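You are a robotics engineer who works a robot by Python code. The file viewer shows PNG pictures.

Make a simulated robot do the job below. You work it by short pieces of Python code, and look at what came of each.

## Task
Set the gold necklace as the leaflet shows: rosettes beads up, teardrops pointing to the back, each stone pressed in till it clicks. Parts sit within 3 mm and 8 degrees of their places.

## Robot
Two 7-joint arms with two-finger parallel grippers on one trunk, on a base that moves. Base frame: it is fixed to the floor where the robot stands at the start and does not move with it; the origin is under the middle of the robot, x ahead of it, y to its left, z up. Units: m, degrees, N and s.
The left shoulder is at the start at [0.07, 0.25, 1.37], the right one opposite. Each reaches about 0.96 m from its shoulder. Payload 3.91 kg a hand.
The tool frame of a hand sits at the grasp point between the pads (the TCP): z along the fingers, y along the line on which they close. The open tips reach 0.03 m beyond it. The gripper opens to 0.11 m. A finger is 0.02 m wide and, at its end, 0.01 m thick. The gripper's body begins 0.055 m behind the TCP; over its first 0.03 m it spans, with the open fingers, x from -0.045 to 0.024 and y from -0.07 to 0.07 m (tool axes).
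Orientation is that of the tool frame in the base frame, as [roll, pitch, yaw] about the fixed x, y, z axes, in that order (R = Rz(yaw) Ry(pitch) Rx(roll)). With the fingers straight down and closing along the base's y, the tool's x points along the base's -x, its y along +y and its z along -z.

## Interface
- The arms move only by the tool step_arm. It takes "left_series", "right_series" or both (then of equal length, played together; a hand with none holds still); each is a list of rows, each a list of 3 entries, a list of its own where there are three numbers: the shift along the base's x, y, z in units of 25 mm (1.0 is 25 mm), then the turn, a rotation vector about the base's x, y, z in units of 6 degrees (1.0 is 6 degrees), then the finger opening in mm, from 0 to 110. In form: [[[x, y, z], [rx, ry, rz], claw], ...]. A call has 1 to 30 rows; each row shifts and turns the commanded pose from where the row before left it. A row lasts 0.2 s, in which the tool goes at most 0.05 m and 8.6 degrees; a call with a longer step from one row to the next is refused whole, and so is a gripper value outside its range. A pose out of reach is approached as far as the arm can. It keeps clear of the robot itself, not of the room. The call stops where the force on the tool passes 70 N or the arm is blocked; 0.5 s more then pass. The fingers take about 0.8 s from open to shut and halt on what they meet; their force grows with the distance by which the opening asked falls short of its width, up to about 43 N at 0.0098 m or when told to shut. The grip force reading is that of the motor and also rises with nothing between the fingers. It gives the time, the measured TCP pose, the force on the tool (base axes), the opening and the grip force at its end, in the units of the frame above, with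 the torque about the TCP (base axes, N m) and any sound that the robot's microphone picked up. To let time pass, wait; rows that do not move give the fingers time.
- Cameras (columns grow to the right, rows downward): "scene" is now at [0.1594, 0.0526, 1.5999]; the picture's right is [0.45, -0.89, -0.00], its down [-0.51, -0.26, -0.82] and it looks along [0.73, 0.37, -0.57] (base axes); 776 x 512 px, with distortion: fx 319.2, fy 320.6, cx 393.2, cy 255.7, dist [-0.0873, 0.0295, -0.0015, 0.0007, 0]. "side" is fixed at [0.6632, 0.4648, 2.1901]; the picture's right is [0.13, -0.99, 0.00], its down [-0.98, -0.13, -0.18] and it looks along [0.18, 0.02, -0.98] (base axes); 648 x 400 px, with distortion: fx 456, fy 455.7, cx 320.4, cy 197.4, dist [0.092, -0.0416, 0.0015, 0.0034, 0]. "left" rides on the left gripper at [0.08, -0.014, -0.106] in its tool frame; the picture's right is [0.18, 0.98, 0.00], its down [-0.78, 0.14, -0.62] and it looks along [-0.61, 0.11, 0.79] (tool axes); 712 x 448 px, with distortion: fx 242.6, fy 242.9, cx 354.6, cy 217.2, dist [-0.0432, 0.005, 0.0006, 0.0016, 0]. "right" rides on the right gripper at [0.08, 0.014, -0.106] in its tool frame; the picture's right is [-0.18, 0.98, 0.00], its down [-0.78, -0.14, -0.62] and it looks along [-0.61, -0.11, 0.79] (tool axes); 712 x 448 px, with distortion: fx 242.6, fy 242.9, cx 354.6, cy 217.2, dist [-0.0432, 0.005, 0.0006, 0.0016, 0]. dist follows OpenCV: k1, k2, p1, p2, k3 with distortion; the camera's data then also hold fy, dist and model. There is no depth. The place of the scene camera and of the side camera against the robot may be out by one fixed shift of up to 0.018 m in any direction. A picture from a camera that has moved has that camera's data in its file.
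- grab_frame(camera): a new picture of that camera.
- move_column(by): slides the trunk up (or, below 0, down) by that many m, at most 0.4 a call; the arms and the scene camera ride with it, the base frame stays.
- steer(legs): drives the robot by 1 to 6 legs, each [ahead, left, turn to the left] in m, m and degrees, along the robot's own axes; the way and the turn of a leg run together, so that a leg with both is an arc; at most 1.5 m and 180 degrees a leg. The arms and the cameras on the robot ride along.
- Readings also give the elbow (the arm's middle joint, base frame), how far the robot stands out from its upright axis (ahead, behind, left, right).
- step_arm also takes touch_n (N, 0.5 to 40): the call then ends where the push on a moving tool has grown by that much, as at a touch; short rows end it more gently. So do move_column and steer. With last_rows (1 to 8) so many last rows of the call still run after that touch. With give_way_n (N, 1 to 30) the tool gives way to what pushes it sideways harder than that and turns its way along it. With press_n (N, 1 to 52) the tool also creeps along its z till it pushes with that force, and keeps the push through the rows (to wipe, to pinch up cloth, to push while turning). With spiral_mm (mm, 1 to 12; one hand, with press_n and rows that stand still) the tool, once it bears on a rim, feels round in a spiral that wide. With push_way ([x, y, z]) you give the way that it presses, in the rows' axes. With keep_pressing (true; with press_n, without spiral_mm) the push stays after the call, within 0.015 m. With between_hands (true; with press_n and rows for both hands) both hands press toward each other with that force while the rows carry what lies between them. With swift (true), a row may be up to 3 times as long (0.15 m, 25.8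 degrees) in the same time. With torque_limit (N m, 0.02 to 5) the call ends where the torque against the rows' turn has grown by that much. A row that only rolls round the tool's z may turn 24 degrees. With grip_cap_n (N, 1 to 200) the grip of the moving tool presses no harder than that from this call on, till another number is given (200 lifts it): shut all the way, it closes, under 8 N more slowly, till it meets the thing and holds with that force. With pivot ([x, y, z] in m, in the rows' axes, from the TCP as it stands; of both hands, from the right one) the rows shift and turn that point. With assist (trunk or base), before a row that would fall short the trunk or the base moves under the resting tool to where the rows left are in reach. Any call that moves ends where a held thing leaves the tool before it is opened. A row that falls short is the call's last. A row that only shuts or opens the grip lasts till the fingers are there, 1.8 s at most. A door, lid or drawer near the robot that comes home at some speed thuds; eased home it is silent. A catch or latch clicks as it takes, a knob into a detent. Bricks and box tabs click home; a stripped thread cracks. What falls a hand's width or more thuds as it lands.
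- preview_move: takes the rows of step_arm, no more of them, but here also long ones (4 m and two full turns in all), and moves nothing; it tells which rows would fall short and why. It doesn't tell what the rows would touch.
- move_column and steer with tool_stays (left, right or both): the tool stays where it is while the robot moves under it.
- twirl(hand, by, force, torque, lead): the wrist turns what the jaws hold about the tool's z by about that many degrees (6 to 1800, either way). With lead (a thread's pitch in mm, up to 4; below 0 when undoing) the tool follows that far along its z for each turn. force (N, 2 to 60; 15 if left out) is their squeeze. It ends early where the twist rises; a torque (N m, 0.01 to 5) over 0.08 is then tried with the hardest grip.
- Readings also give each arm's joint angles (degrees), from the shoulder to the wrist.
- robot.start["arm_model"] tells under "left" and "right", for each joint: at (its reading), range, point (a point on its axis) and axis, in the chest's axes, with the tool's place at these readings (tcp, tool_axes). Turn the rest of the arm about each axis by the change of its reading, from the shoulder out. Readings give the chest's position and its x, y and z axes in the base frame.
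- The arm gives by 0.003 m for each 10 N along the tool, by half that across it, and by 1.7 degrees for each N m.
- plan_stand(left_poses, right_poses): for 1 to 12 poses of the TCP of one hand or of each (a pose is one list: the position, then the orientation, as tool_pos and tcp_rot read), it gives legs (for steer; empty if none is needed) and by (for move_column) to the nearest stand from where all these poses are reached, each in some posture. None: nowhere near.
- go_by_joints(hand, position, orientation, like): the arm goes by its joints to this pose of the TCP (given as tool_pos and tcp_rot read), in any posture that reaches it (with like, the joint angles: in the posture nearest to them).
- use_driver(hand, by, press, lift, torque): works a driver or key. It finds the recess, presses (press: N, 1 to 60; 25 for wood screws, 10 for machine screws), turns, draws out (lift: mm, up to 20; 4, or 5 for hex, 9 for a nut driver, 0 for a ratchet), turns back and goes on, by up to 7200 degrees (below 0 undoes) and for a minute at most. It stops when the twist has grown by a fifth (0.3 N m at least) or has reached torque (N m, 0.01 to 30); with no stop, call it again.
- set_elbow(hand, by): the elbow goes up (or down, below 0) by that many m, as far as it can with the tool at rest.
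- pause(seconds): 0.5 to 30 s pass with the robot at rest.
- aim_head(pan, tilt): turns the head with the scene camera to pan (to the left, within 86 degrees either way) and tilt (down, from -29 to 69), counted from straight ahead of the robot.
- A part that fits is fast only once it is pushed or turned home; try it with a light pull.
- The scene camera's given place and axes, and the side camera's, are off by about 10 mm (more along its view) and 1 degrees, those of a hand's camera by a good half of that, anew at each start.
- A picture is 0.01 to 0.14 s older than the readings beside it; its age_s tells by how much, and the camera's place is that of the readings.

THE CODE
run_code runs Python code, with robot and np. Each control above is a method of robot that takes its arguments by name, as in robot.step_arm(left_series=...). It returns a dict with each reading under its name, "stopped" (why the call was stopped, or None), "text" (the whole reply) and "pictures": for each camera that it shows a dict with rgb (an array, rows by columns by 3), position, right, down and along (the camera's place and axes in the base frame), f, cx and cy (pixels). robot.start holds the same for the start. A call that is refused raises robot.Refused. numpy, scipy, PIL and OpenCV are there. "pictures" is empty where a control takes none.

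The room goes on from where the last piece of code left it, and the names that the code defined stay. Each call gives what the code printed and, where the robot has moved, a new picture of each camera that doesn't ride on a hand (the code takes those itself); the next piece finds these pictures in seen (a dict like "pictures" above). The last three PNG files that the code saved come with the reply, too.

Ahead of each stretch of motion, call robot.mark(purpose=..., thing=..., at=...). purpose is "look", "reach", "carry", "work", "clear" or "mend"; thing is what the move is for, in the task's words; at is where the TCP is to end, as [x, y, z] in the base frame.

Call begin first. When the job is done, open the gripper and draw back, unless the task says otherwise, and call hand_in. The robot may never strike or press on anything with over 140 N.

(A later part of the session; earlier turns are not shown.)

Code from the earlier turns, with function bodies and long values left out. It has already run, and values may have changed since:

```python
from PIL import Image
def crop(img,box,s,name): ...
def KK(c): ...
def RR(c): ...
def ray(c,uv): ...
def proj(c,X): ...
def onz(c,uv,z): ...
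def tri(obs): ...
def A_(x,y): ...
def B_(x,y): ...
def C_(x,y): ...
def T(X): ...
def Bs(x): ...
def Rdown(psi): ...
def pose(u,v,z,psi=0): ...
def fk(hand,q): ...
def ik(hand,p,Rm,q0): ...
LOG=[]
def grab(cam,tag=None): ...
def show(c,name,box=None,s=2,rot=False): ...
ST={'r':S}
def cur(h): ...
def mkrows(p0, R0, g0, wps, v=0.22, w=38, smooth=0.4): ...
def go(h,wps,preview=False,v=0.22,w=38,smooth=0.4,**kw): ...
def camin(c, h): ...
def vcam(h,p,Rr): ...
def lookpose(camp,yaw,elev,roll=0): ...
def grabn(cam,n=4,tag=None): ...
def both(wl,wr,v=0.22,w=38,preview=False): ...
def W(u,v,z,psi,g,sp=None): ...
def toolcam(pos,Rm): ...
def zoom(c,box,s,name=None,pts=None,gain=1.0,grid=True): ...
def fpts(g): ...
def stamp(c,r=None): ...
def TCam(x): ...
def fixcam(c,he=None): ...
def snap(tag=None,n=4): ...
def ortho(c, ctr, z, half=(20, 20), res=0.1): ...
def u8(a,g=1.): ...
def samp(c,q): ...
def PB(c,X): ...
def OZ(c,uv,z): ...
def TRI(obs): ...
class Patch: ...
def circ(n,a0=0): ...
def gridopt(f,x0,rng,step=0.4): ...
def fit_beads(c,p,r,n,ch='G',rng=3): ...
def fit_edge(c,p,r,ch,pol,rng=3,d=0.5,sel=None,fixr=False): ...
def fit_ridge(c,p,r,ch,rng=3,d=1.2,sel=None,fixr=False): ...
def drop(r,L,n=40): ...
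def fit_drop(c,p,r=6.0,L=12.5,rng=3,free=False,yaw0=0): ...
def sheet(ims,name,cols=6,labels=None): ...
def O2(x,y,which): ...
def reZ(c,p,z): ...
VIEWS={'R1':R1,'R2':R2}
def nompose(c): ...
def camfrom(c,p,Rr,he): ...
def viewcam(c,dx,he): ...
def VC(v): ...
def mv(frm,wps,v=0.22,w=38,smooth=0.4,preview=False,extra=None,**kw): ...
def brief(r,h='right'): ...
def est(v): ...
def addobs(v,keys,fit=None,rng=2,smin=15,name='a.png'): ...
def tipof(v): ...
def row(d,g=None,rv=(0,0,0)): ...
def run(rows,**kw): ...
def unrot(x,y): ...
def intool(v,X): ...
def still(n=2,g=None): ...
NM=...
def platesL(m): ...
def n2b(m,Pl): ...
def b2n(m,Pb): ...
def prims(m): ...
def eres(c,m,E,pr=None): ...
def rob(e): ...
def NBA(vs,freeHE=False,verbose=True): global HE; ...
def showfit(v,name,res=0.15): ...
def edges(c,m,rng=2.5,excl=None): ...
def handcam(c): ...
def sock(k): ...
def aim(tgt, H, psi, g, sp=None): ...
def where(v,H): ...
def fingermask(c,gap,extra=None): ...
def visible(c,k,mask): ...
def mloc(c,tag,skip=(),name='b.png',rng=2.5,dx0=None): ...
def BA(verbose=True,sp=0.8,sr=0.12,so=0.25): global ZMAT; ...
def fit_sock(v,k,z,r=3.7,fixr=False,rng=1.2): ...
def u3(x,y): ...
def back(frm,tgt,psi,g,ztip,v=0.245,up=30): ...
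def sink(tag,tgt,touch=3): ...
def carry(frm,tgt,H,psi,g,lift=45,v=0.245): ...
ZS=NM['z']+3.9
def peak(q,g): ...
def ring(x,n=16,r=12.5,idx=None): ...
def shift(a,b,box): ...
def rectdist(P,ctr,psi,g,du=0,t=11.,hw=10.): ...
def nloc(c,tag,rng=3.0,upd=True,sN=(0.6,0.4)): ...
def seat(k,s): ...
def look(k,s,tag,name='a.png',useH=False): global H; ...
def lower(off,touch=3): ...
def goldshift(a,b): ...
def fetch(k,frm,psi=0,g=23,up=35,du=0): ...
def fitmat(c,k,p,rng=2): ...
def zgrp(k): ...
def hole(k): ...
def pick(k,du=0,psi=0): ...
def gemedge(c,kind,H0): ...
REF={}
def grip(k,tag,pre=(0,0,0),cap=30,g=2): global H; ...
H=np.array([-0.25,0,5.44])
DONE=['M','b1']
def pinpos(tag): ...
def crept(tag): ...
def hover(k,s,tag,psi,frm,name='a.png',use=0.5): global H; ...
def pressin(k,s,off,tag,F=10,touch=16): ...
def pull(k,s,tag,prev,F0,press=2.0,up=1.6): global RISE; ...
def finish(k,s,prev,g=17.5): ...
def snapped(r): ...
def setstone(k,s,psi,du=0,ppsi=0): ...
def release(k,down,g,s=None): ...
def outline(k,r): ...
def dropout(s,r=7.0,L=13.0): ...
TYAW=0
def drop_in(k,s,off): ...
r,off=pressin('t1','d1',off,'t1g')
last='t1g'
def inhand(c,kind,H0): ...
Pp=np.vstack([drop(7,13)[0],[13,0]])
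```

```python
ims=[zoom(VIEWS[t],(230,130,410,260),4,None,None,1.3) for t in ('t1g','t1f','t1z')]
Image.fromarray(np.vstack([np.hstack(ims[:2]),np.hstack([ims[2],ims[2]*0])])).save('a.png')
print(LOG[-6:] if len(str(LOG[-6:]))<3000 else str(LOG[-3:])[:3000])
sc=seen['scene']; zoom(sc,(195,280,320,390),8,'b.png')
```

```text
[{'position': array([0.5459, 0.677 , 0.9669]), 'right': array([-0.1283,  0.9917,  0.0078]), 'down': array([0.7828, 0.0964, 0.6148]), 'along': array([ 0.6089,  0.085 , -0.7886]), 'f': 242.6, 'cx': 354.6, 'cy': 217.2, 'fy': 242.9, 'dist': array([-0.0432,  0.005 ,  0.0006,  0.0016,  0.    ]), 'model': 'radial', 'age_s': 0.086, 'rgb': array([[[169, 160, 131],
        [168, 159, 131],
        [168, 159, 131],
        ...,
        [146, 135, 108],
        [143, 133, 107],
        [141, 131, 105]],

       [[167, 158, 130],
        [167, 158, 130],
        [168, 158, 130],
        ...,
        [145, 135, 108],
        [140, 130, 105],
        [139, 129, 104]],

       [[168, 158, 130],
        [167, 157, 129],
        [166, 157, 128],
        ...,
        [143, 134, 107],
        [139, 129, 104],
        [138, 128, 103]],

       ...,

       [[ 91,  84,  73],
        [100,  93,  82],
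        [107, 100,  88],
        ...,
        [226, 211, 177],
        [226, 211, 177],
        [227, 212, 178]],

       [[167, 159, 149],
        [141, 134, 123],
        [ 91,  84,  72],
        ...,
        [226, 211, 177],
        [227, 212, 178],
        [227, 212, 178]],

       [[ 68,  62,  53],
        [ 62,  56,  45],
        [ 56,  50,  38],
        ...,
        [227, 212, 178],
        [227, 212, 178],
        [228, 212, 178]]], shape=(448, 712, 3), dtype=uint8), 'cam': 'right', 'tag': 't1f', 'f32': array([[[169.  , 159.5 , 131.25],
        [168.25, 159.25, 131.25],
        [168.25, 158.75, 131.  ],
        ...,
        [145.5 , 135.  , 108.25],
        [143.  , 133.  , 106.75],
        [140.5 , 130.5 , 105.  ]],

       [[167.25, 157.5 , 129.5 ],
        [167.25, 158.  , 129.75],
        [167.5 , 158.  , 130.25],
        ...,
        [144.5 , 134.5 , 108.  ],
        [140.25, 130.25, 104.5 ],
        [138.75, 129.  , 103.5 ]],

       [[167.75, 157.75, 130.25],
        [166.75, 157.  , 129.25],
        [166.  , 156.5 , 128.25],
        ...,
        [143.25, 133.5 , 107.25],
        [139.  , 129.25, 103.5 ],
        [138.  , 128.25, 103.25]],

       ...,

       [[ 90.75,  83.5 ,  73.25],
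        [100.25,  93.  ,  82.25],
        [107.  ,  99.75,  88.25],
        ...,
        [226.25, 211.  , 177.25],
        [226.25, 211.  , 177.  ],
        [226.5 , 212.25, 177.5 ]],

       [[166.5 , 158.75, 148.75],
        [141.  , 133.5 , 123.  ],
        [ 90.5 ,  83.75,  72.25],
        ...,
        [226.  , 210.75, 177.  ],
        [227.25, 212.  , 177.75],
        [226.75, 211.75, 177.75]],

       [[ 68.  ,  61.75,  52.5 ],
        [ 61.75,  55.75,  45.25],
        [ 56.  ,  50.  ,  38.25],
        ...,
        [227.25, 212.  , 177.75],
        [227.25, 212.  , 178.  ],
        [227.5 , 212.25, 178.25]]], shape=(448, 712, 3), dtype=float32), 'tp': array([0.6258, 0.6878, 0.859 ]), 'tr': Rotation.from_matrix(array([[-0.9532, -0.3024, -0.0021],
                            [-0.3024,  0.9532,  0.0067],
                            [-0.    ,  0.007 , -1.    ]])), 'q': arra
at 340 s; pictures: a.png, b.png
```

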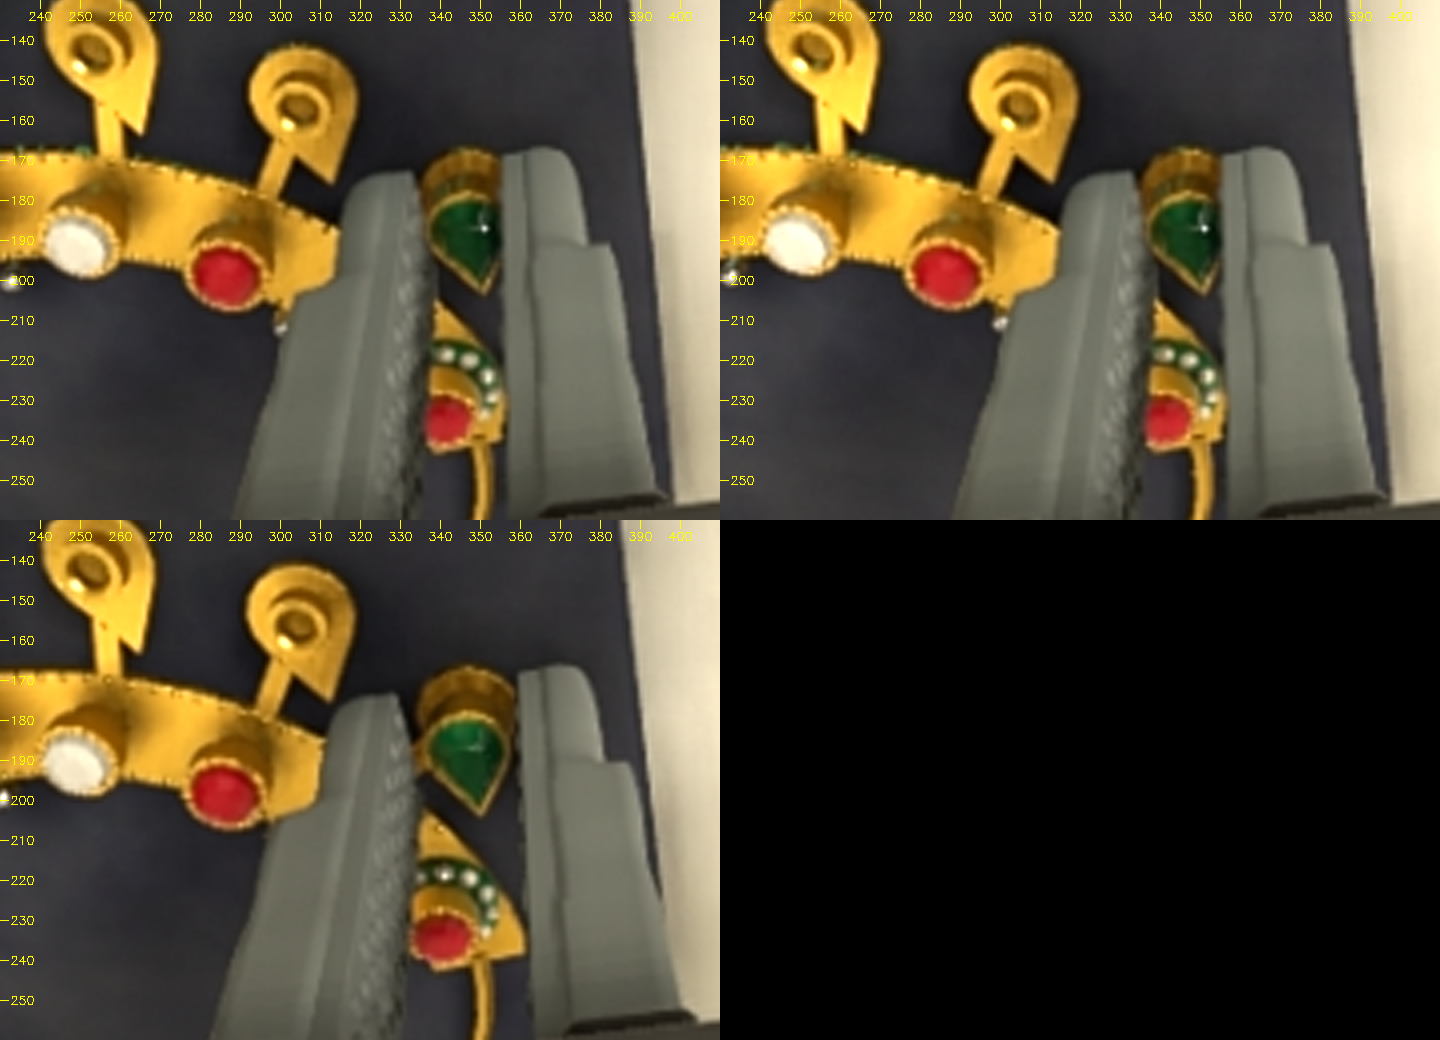

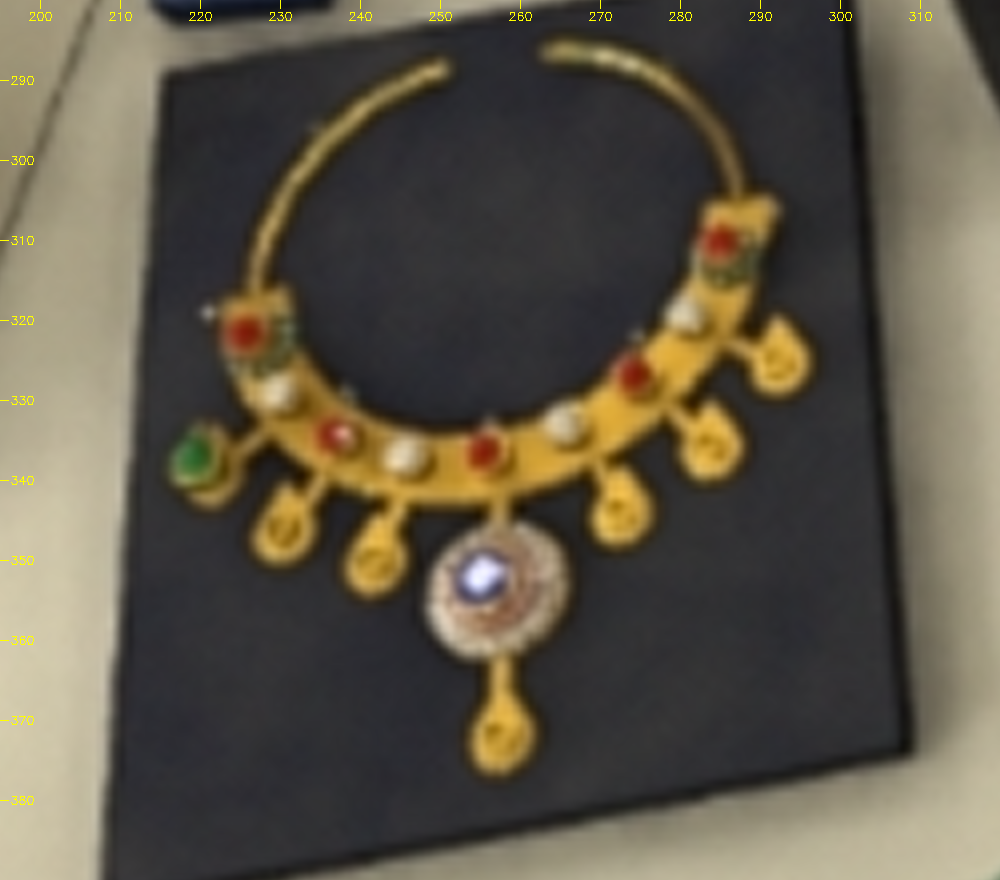

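```python
def finish(k,s,prev,g=17.5):
    F0=T(ST['r']['right_force'])[2]; press=float(np.clip((7-F0)/1.8,0,4.2)); press=press*(press>0.9)
    sh=pull(k,s,k+'f',prev,F0,press=press,up=0.9 if F0>3.5 else 1.3)
    assert 'pop' not in ST['r']['text'], 'popped in the pull'
    assert sh[1]>-0.5 and np.linalg.norm(sh)<1.0, 'stone may be loose'
    r=release(k,float(np.clip((RISE+1.9)/2,1.0,2.6)),g,None)
    assert 'pop' not in r['text'], 'popped at release'
    DONE.append(s)
print('pop' in ST['r']['text'])
r,off,last=setstone('t2','d4',0.4)
```

```text
False
sink [  0.6   -0.5  -11.27]
t 341.3 stop None uvz [ 993.5 -293.9  847.7] F [0.8 0.3 0.3] Tq [0.03 0.01 0.01] gap 0.0215 gf 0.0 elbow [ 0.77 -0.4   1.31]
cam-derived tcp [ 995.4 -294.3  847.7] rot err [ 0.28  0.06 -0.04] | read [ 993.5 -293.9  847.7] [ 0.2  -0.   -0.12]
t2b dx [ 0.62 -0.24  0.05  0.01  0.18  0.02] tilt [ 0.25  0.2  -0.05] {'t4': [0.1, -0.2], 't5': [0.1, -0.2], 't6': [0.1, -0.2], 't2': [0.1, -0.0], 't7': [0.1, -0.2], 'hr4': [0.0, -0.0], 'hr5': [0.0, -0.0], 'hp1': [-0.1, -0.0], 'hp2': [-0.1, 0.2], 'hp3': [-0.1, 0.3], 'hp4': [-0.1, 0.4]}
off at grip [1.12 0.03 2.03]
t 342.9 stop None uvz [ 993.9 -294.1  845.9] F [-0.8  0.2  0.1] Tq [ 0.01  0.01 -0.01] gap 0.0127 gf 25.5 elbow [ 0.77 -0.4   1.31]
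cam-derived tcp [ 994.  -294.   844.8] rot err [ 0.31  0.32 -0.14] | read [ 993.9 -294.1  845.9] [ 0.3   0.3  -0.22]
t2c dx [1.03 0.03 1.68 0.02 0.14 0.07] tilt [ 0.32  0.45 -0.1 ] {'t4': [0.2, -0.2], 't5': [0.2, -0.2], 't6': [0.2, -0.2], 't7': [0.1, -0.1], 'hr4': [-0.0, -0.0], 'hp1': [0.0, -0.0], 'hp2': [-0.1, 0.2], 'hp3': [-0.1, 0.3], 'hp4': [-0.1, 0.5], 'ht1': [-0.1, -0.4]}
tips [ 994.74 -293.84  817.02] H [-0.91  0.    3.62]
t 349.2 stop None uvz [708.  391.1 865.6] F [-0.3 -0.2  1.2] Tq [0.   0.   0.06] gap 0.0127 gf 26.1 elbow [0.79 0.03 1.07]
cam-derived tcp [708.7 391.6 865.7] rot err [-0.18 -0.43  0.34] | read [708.  391.1 865.6] [-0.2  -0.4   0.28]
t2d dx [ 0.42  0.26 -0.03 -0.   -0.02  0.03] neck [862.32 393.09   0.57] n 109 mad 0.155 sz 0.28 tilt [-0.19 -0.43  0.34]
H at grip [-0.91  0.    3.62] seen [-1.09 -0.18  3.62] 47 -0.13098627178987496
off [ 0.17 -0.03  7.8 ]
t 351.9 stop stopped in row 10 (right hand): the force on the tool changed by as much as was asked; the commanded pose now lies on the row's line, as far along as the tool got uvz [708.4 391.2 857.3] F [-0.3 -0.9 -2. ] Tq [0.07 0.05 0.05] gap 0.0127 gf 26.1 elbow [0.79 0.03 1.07]
   >> heard: snap
   >> stopped in row 10 (right hand): the force on the tool changed by as much as was asked; the commanded pose now lies on the row's line, as far along as the tool got
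cam-derived tcp [709.9 391.6 857.4] rot err [-0.16 -0.42  0.36] | read [708.4 391.2 857.3] [-0.1  -0.3   0.28]
t2e dx [ 0.08  0.15  0.65 -0.   -0.01  0.  ] neck [862.27 393.     0.62] n 69 mad 0.141 sz 0.41 tilt [-0.13 -0.37  0.33]
seen H [-1.08 -0.17  3.62] 46 0.13141333599777916 off [0.63 0.16 0.17]
SNAP True t2e
at 352 s; pictures: scene, side, b.png, a.png
```

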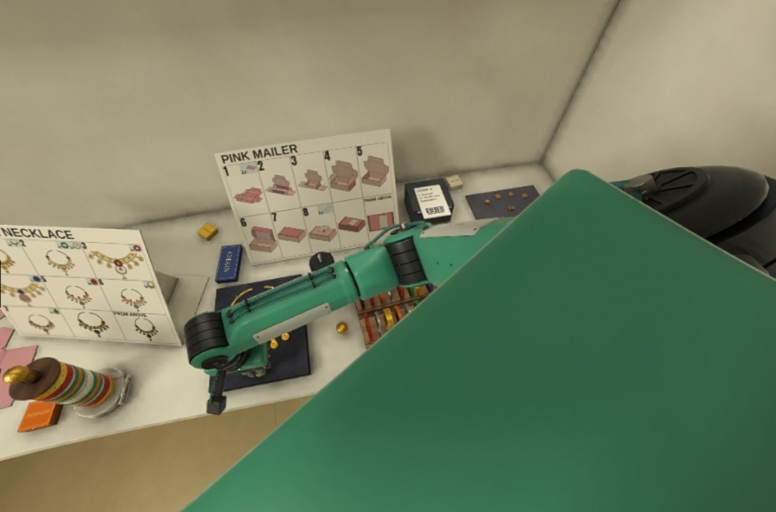

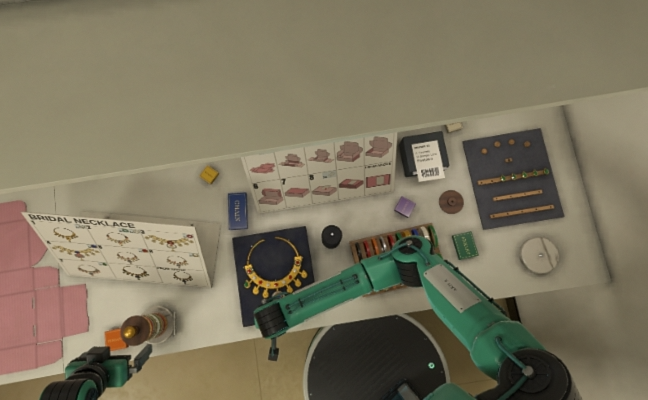

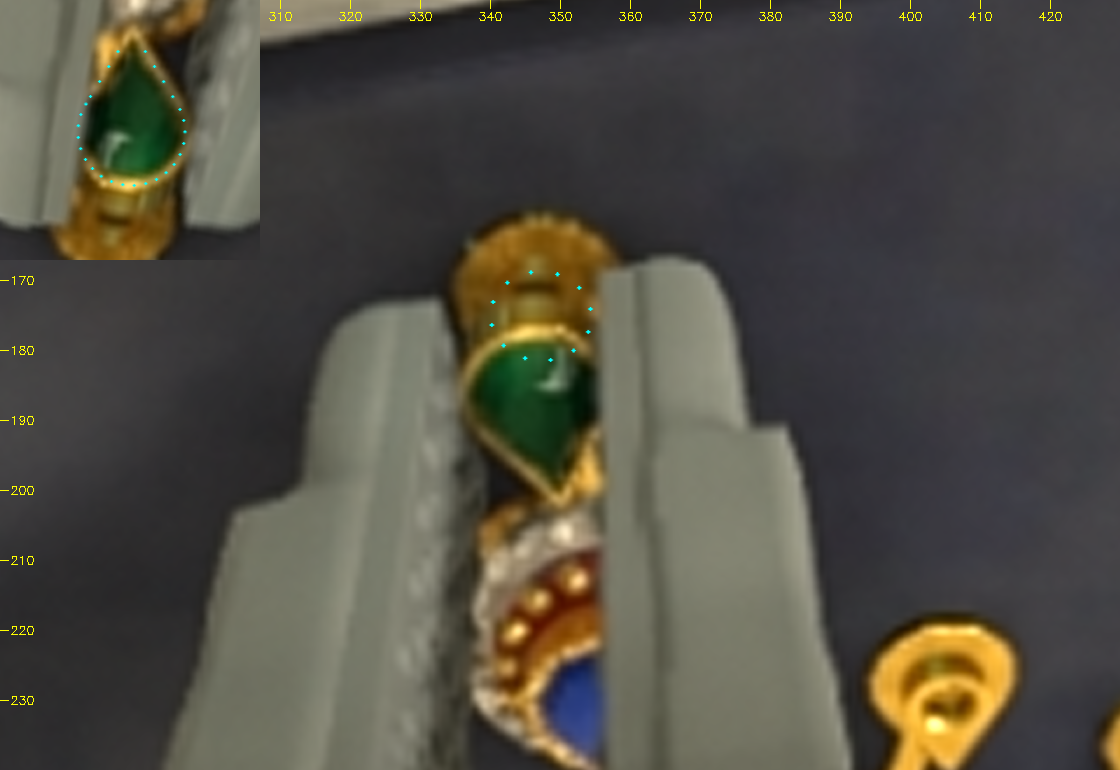

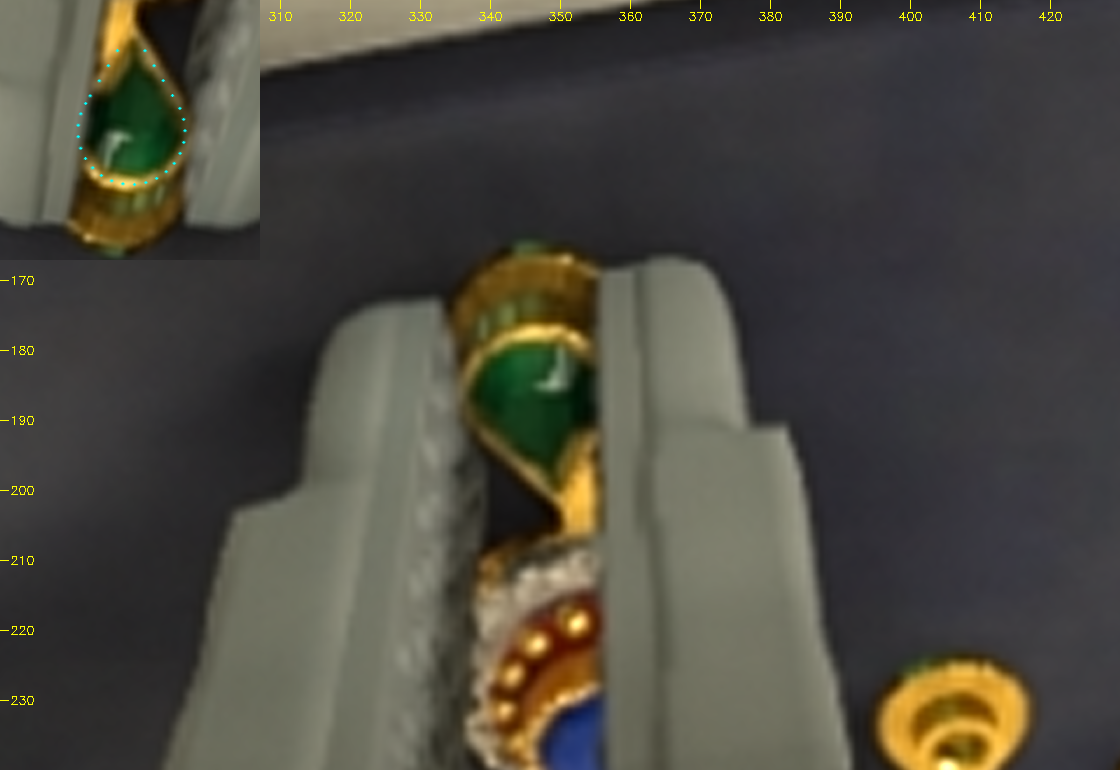

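```python
F0=T(ST['r']['right_force'])[2]
sh=pull('t2','d4','t2f',last,F0,press=3.8,up=0.7)
assert 'pop' not in ST['r']['text'] and sh[1]>-0.5 and np.linalg.norm(sh)<1.0
r=release('t2',float(np.clip((RISE+1.9)/2,1.0,2.6)),19,None); assert 'pop' not in r['text']; DONE.append('d4')
frm=est('t2z'); p=T(frm[0])*1000; q=sock('d1')
robot.mark(purpose="mend",thing="teardrop",at=list(Bs(np.r_[q,857.5]/1000)))
r=mv(frm,[W(p[0],p[1],p[2]+14,0,19,0.06),W(p[0]+8,p[1]+8,p[2]+30,-2,21,0.12),W(q[0]-6,q[1]-6,888,-14,22,0.16),W(q[0],q[1],871,-15,22,0.06)],extra=still(2,22))
c=snap('m1a'); nloc(c,'m1a'); print(tipof('m1a'),sock('d1'))
zoom(c,(230,110,410,260),6,'a.png',gain=1.3)
```

```text
t 353.5 stop None uvz [707.6 390.4 858.2] F [ 0.   0.4 -2.4] Tq [0.01 0.03 0.03] gap 0.0127 gf 24.7 elbow [0.79 0.03 1.07]
cam-derived tcp [708.  391.8 858. ] rot err [-0.2  -0.34  0.43] | read [707.6 390.4 858.2] [-0.2  -0.5   0.38]
hand rose 0.75 necklace shift in picture [0.02 0.  ] (a loose stone would give about -0.6 px)
t 354.8 stop None uvz [706.9 390.4 858.2] F [ 0.5  0.  -0.1] Tq [ 0.02  0.01 -0.04] gap 0.0188 gf 0.1 elbow [0.79 0.03 1.07]
cam-derived tcp [708.5 390.7 857.7] rot err [-0.31 -0.44  0.37] | read [706.9 390.4 858.2] [-0.3  -0.4   0.28]
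t2z dx [ 0.48  0.24  0.03 -0.01  0.    0.01] neck [861.53 392.63   0.67] n 58 mad 0.17 sz 0.56 tilt [-0.31 -0.42  0.34]
t2z necklace against pins {}
t 357.1 stop None uvz [800.  477.4 869. ] F [-0.3  0.7  0. ] Tq [0.02 0.02 0.  ] gap 0.022 gf 0.1 elbow [0.78 0.11 1.1 ]
cam-derived tcp [799.3 478.3 869.8] rot err [ -0.03   0.1  -14.91] | read [800.  477.4 869. ] [ -0.09   0.11 -14.92]
m1a dx [ 0.26 -0.56  0.51 -0.16 -0.06 -0.02] neck [861.38 392.95   0.8 ] n 261 mad 0.157 sz 0.27 tilt [ -0.2    0.03 -14.93]
(array([799.9007, 477.1504, 839.9022]), array([ -0.2035,   0.0254, -14.9274])) [799.2658 476.0423]
at 357 s; pictures: scene, side, a.png
```

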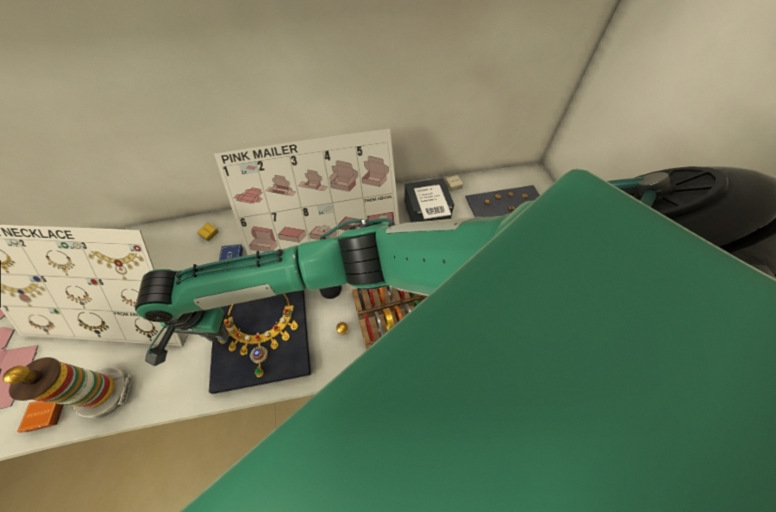

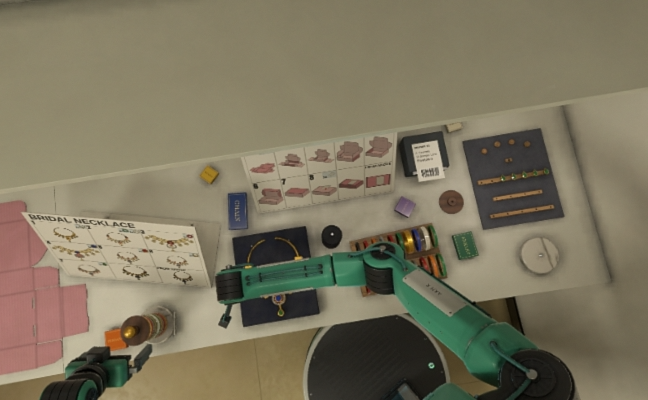

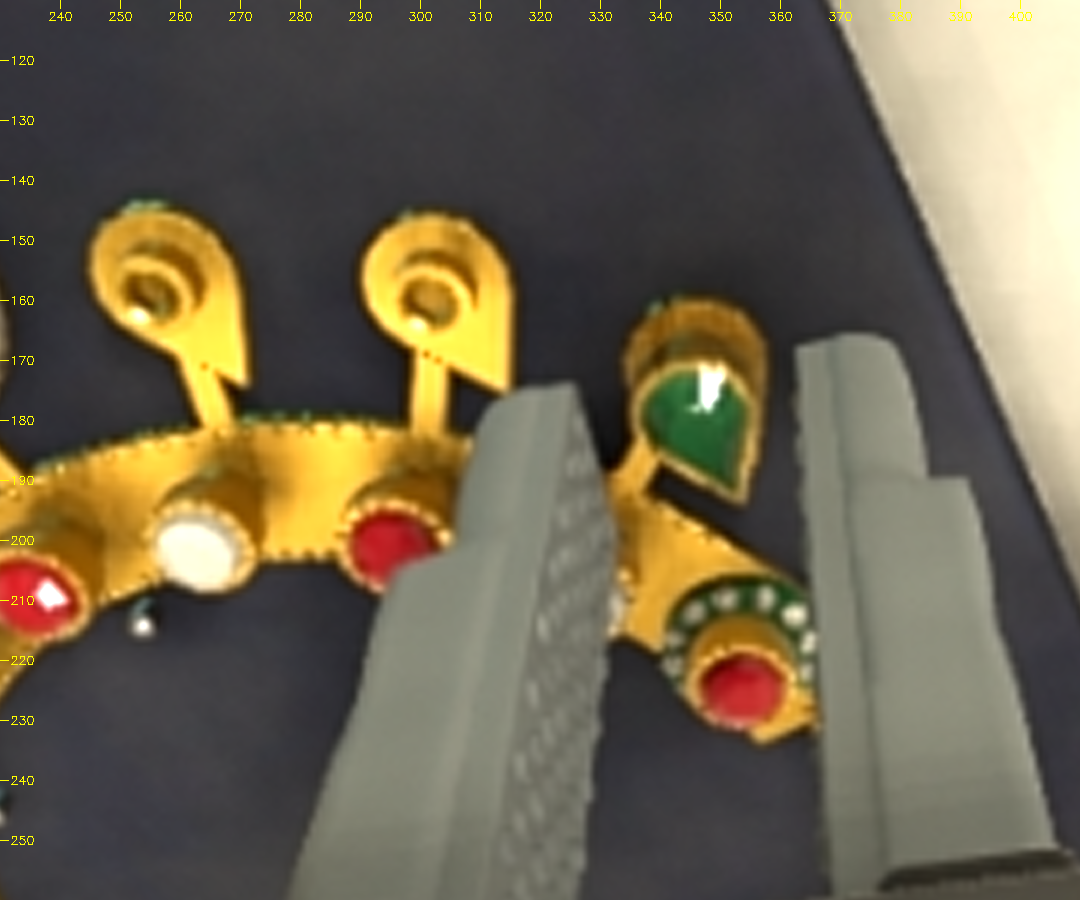

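```python
vc=VC('m1a'); st=seat('t1','d1'); o=fit_drop(vc,st+[0,0,0.7],rng=2); print(o['p']-st,o['yaw'],o['s'])
vc2=VC('t1z'); NMs=dict(NM); NM.update(VIEWS['t1z']['NM']); st2=seat('t1','d1'); o2=fit_drop(vc2,st2+[0,0,0.7],rng=2); print('t1z',o2['p']-st2,o2['yaw'],o2['s'])
NM.update(VIEWS['t1g']['NM']); st2=seat('t1','d1'); o3=fit_drop(VC('t1g'),st2+[0,0,0.7],rng=2); print('t1g',o3['p']-st2,o3['yaw'],o3['s']); NM.update(NMs)
print(rectdist(outline('b2',6.3),sock('d1'),-15,22))
Image.fromarray(np.hstack([o['im'],o2['im'],o3['im']])).save('b.png')
```

```text
[ 1.196  -0.6378  0.7   ] 0.9610437634299418 55.055545806884766
t1z [ 1.1573 -0.2057  0.7   ] -0.08373477670679705 49.85108947753906
t1g [ 0.8169 -0.0899  0.7   ] 0.889611809584613 38.20661926269531
6.397540522927965
at 357 s; pictures: b.png
```

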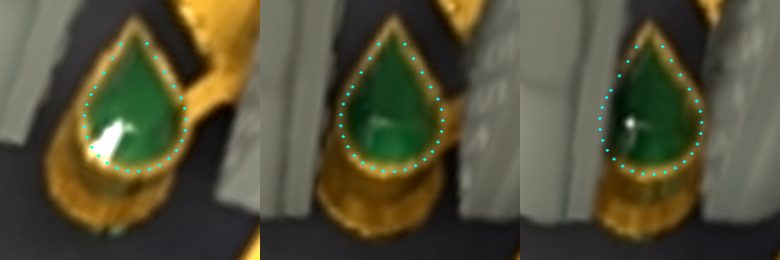

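```python
psi=-15
r=sink('m1a',np.r_[sock('d1')+[0.2,-0.2],ZS+2.0])
c=snap('m1b'); nloc(c,'m1b'); tp=tipof('m1b')[0]; off=tp-np.r_[sock('d1')+[0.2,-0.2],ZS+2.0]; print('off',off.round(2))
assert np.abs(off).max()<1.8
n=np.array([-np.sin(np.radians(psi)),np.cos(np.radians(psi))]); lat=-(off[:2]@n)*n*0.8
r=run([row((lat[0],lat[1],-off[2]*(abs(off[2])>0.4)),18),row((0,0,0),2),row((0,0,0),2),row((0,0,0),2)],grip_cap_n=30)
assert 0.0115<r['right_finger_gap']<0.014
c=snap('m1c'); nloc(c,'m1c'); tp=tipof('m1c')[0]; print(tp,sock('d1'))
if not snapped(r):
    r=run([row((0,0,-1.0))]*4+still(1),touch_n=14)
c=snap('m1d'); nloc(c,'m1d'); print(tipof('m1d')[0], snapped(r))
Image.fromarray(np.hstack([zoom(VIEWS[t],(270,130,410,260),5,None,None,1.3) for t in ('m1c','m1d')])).save('a.png')
```

```text
sink [ -0.43  -1.31 -11.39]
t 358.6 stop None uvz [800.1 474.4 858.7] F [-0.1  0.8 -0.1] Tq [ 0.01 -0.04  0.  ] gap 0.022 gf 0.0 elbow [0.78 0.1  1.1 ]
cam-derived tcp [799.5 474.5 857.5] rot err [  0.01   0.09 -14.95] | read [800.1 474.4 858.7] [  0.01   0.1  -14.92]
m1b dx [ 0.02 -0.06  0.11 -0.16 -0.04  0.  ] neck [861.36 392.98   0.74] n 214 mad 0.167 sz 0.28 tilt [ -0.14   0.03 -14.93]
off [ 0.26 -1.57 -0.32]
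t 359.7 stop None uvz [799.5 476.1 856.5] F [ 0.5 -0.4  0. ] Tq [-0.03 -0.02 -0.02] gap 0.0126 gf 25.3 elbow [0.78 0.1  1.09]
cam-derived tcp [800.6 477.5 857.4] rot err [  0.22   0.1  -14.9 ] | read [799.5 476.1 856.5] [  0.21   0.07 -14.92]
m1c dx [ 0.18 -0.49  0.86 -0.16 -0.07 -0.02] neck [861.26 393.25   0.88] n 191 mad 0.144 sz 0.34 tilt [  0.06  -0.   -14.92]
[800.2331 476.3329 827.803 ] [799.0415 476.2672]
t 360.9 stop None uvz [799.7 475.2 856.8] F [0.  0.4 3.5] Tq [-0.03  0.03 -0.02] gap 0.0126 gf 25.7 elbow [0.78 0.1  1.09]
   >> heard: snap
cam-derived tcp [800.3 476.7 856.3] rot err [  0.15   0.01 -14.84] | read [799.7 475.2 856.8] [  0.11   0.09 -14.92]
m1d dx [ 0.2  -0.07  0.03 -0.1  -0.06 -0.01] neck [861.15 393.3    0.99] n 193 mad 0.146 sz 0.3 tilt [  0.04  -0.03 -14.88]
[800.214  475.9031 826.5911] True
at 361 s; pictures: scene, side, a.png
```

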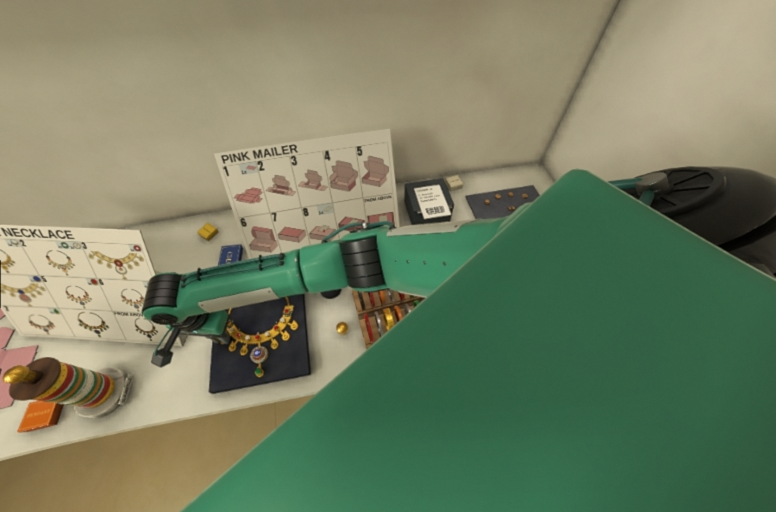

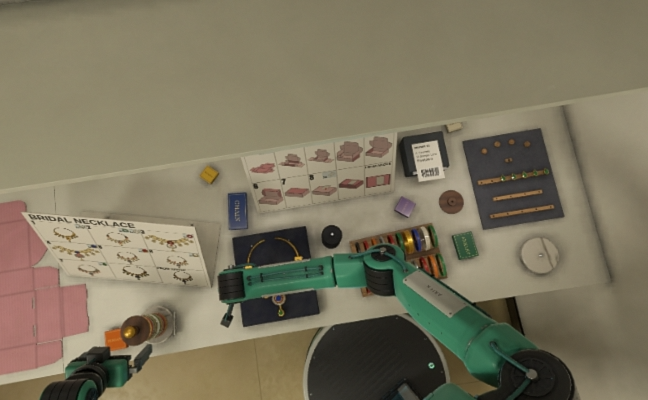

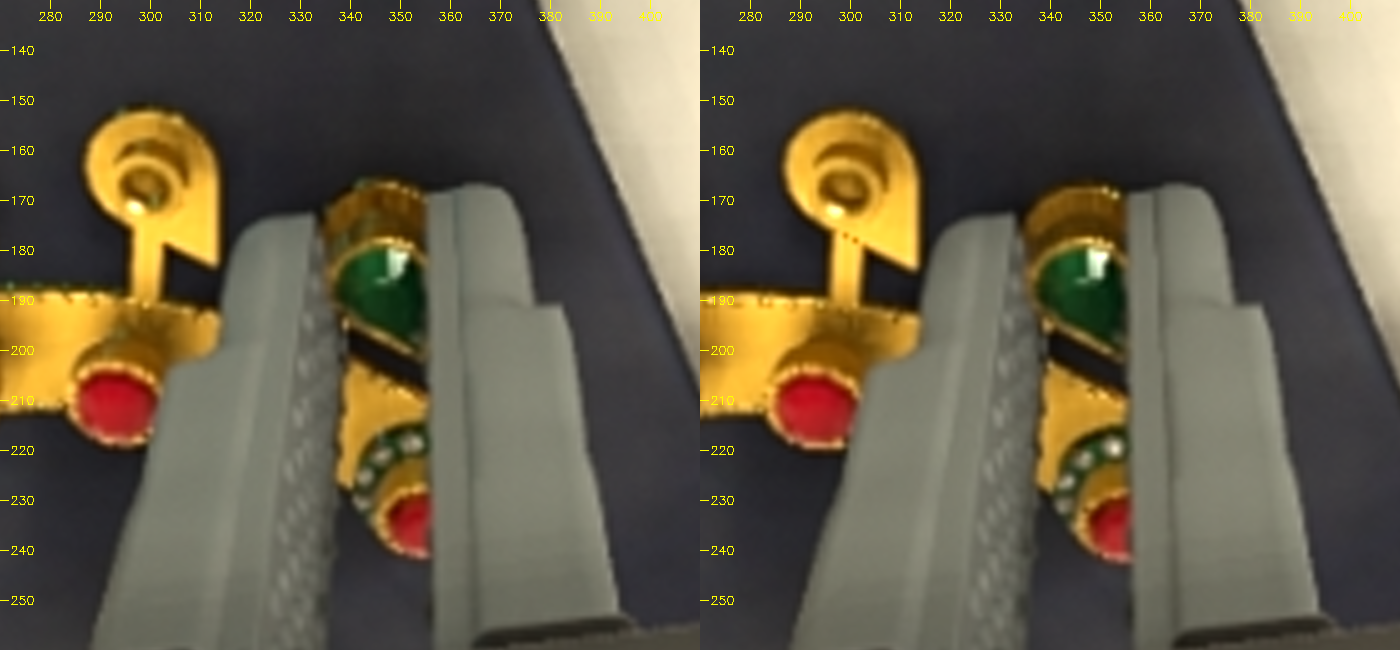

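```python
DONE.remove('d1')
finish('t1','d1','m1d',g=19); sp_=fetch('t3','t1z',g=22,up=40)
```

```text
t 362.6 stop None uvz [799.9 475.5 857.2] F [ 0.7 -0.2  0.9] Tq [-0.01 -0.02  0.  ] gap 0.0126 gf 25.8 elbow [0.78 0.1  1.1 ]
cam-derived tcp [800.5 477.  856.7] rot err [  0.21  -0.01 -14.89] | read [799.9 475.5 857.2] [  0.21   0.07 -14.92]
hand rose 0.4 necklace shift in picture [0.01 0.  ] (a loose stone would give about -0.3 px)
t 364.3 stop None uvz [799.4 475.3 856.5] F [-0.1 -0.2  0.2] Tq [-0.03 -0.01  0.04] gap 0.0185 gf 0.1 elbow [0.78 0.11 1.09]
cam-derived tcp [800.  476.8 856.1] rot err [  0.13  -0.   -14.81] | read [799.4 475.3 856.5] [  0.13   0.19 -14.92]
t1z dx [ 0.13 -0.28  0.21 -0.11 -0.04 -0.  ] neck [860.94 393.73   1.1 ] n 198 mad 0.117 sz 0.32 tilt [  0.02   0.04 -14.86]
t1z necklace against pins {'c': [-1.5, -0.9], 'r': [-0.6, -0.6]}
t 370.6 stop None uvz [ 993.2 -327.2  857.6] F [-0.2  1.  -0.1] Tq [0.   0.   0.01] gap 0.0214 gf 0.1 elbow [ 0.77 -0.4   1.33]
cam-derived tcp [ 994.2 -325.4  858. ] rot err [ 0.26 -0.04 -0.28] | read [ 993.2 -327.2  857.6] [ 0.3  -0.1  -0.32]
t3a dx [ 1.   -0.37  0.17  0.03  0.12  0.11] tilt [ 0.31  0.05 -0.18] {'t3': [0.3, -0.1], 't5': [0.3, -0.2], 't6': [0.2, -0.3], 't7': [0.2, -0.2], 'hr4': [-0.0, -0.0], 'hr5': [0.0, 0.1], 'hp1': [-0.0, 0.0], 'hp2': [-0.1, 0.1], 'hp3': [-0.1, 0.2], 'hp4': [-0.1, 0.3], 'ht1': [0.0, -0.1], 'ht2': [-0.1, -0.1]}
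[ 994.6707 -326.5222  827.9668] [ 994.3681 -326.3601  820.6393]
at 371 s; pictures: scene, side, b.png, a.png
```

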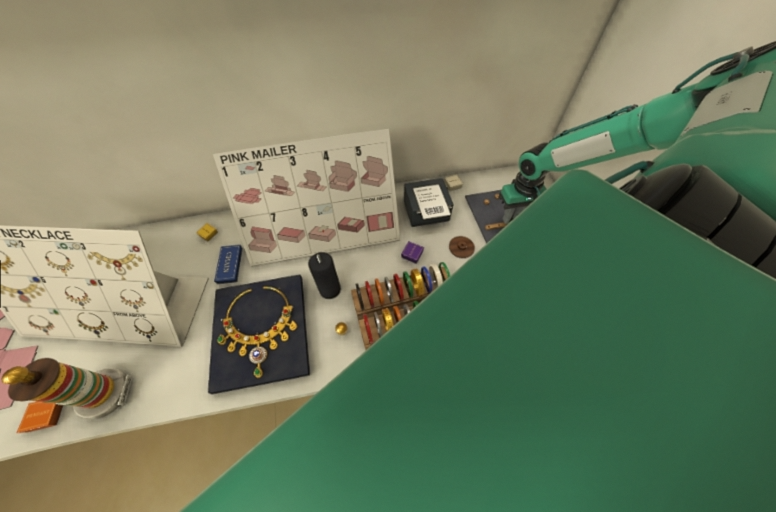

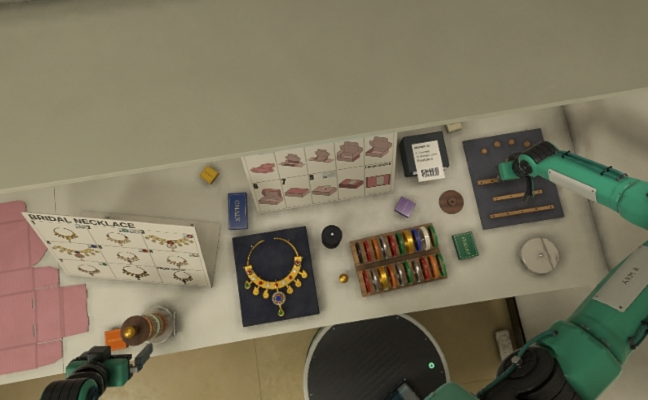

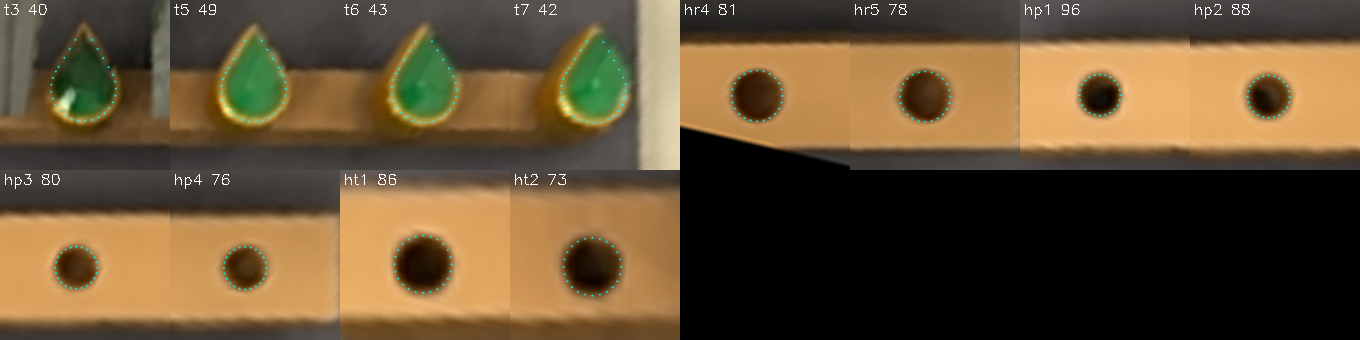

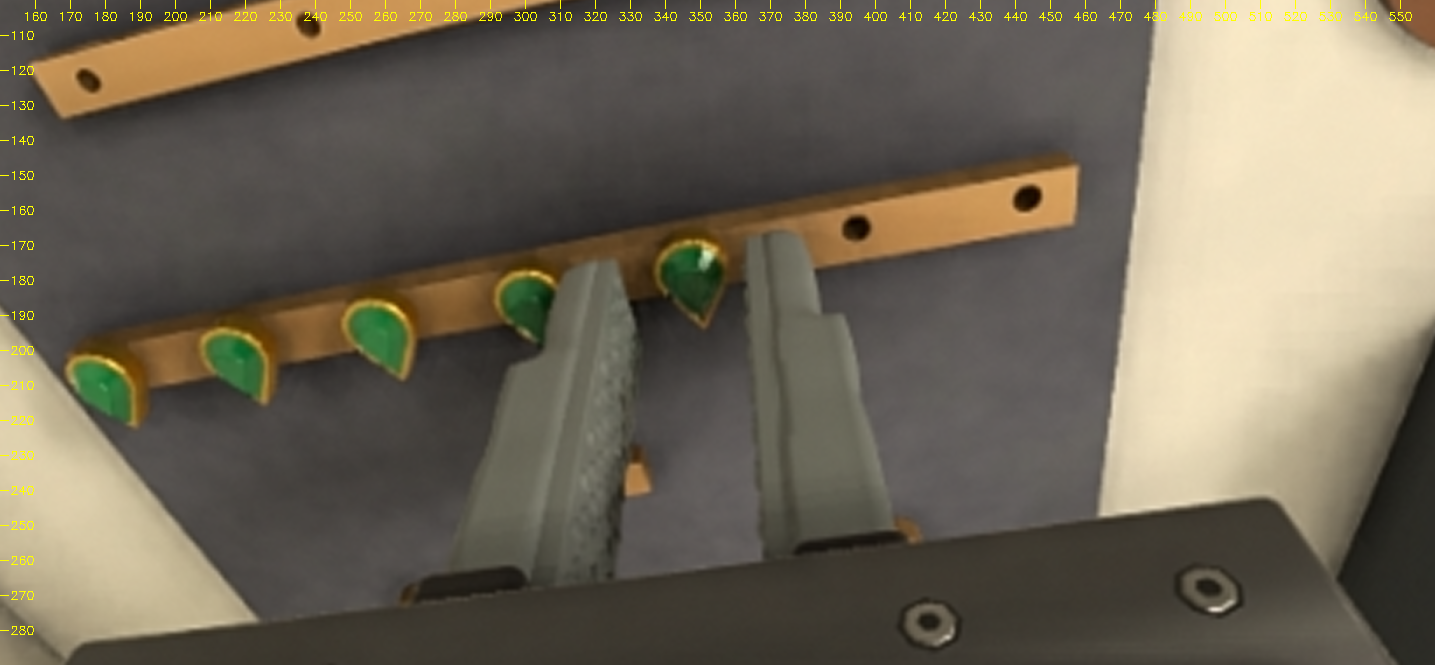

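```python
r,off,last=setstone('t3','d2',0.6)
```

```text
sink [ -0.63   0.25 -11.37]
t 371.9 stop None uvz [ 993.9 -324.5  847.2] F [-0.3  1.   0.1] Tq [-0.01  0.04  0.  ] gap 0.0214 gf 0.1 elbow [ 0.76 -0.4   1.33]
cam-derived tcp [ 992.8 -324.2  846.8] rot err [ 0.19 -0.08 -0.22] | read [ 993.9 -324.5  847.2] [ 0.3  -0.1  -0.32]
t3b dx [ 0.48 -0.98  0.08  0.04  0.14  0.08] tilt [ 0.28  0.05 -0.19] {'t5': [0.2, -0.2], 't6': [0.2, -0.3], 't7': [0.2, -0.2], 'hr4': [-0.0, -0.1], 'hr5': [0.0, 0.1], 'hp1': [-0.0, 0.0], 'hp2': [-0.0, 0.1], 'hp3': [-0.1, 0.2], 'hp4': [-0.1, 0.3], 'ht1': [0.0, -0.1]}
off at grip [-0.25  1.05  1.36]
t 373.1 stop None uvz [ 994.1 -325.   846.8] F [ 1.  -0.6  0.6] Tq [-0.02 -0.02 -0.02] gap 0.0125 gf 27.1 elbow [ 0.77 -0.4   1.32]
cam-derived tcp [ 993.5 -325.6  846. ] rot err [ 0.22  0.11 -0.24] | read [ 994.1 -325.   846.8] [ 0.3   0.2  -0.32]
t3c dx [ 0.18 -0.98  0.14  0.03  0.09  0.08] tilt [ 0.3   0.25 -0.2 ] {'t5': [0.1, -0.3], 't6': [0.2, -0.3], 't7': [0.2, -0.1], 'hr4': [-0.0, -0.1], 'hr5': [0.0, 0.0], 'hp1': [0.0, 0.1], 'hp2': [-0.1, 0.1], 'hp3': [-0.1, 0.2], 'hp4': [-0.1, 0.3], 'ht1': [0.0, -0.1], 'ht2': [-0.1, -0.1]}
tips [ 993.86 -326.12  816.53] H [0.18 0.   4.11]
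t 379.6 stop None uvz [775.1 453.9 865.3] F [-0.3 -0.2  0.2] Tq [-0.03 -0.02 -0.02] gap 0.0125 gf 26.9 elbow [0.79 0.08 1.09]
cam-derived tcp [777.2 455.3 865.6] rot err [ 0.11 -0.4   0.69] | read [775.1 453.9 865.3] [ 0.2  -0.3   0.78]
t3d dx [ 0.7   0.24  0.18 -0.09 -0.1   0.01] neck [860.55 393.6    1.28] n 225 mad 0.19 sz 0.24 tilt [ 0.06 -0.44  0.74]
H at grip [0.18 0.   4.11] seen [ 0.18 -0.11  4.11] 38 0.06315945037176966
off [0.9  0.66 8.3 ]
t 381.4 stop stopped in row 7 (right hand): the force on the tool changed by as much as was asked; the commanded pose now lies on the row's line, as far along as the tool got uvz [776.1 452.9 861. ] F [ 0.1  0.3 -0.5] Tq [ 0.05 -0.06  0.01] gap 0.0125 gf 26.9 elbow [0.78 0.08 1.09]
   >> stopped in row 7 (right hand): the force on the tool changed by as much as was asked; the commanded pose now lies on the row's line, as far along as the tool got
cam-derived tcp [774.8 453.9 861.8] rot err [ 0.17 -0.43  0.57] | read [776.1 452.9 861. ] [ 0.1  -0.4   0.78]
t3e dx [-0.21  0.23  0.12 -0.12 -0.02  0.01] neck [860.66 393.47   1.18] n 181 mad 0.17 sz 0.26 tilt [ 0.02 -0.43  0.69]
seen H [ 0.12 -0.11  4.11] 41 1.1416802808130782 off [-0.95 -0.6   4.16]
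SNAP False t3e
at 381 s; pictures: scene, side, b.png, a.png
```

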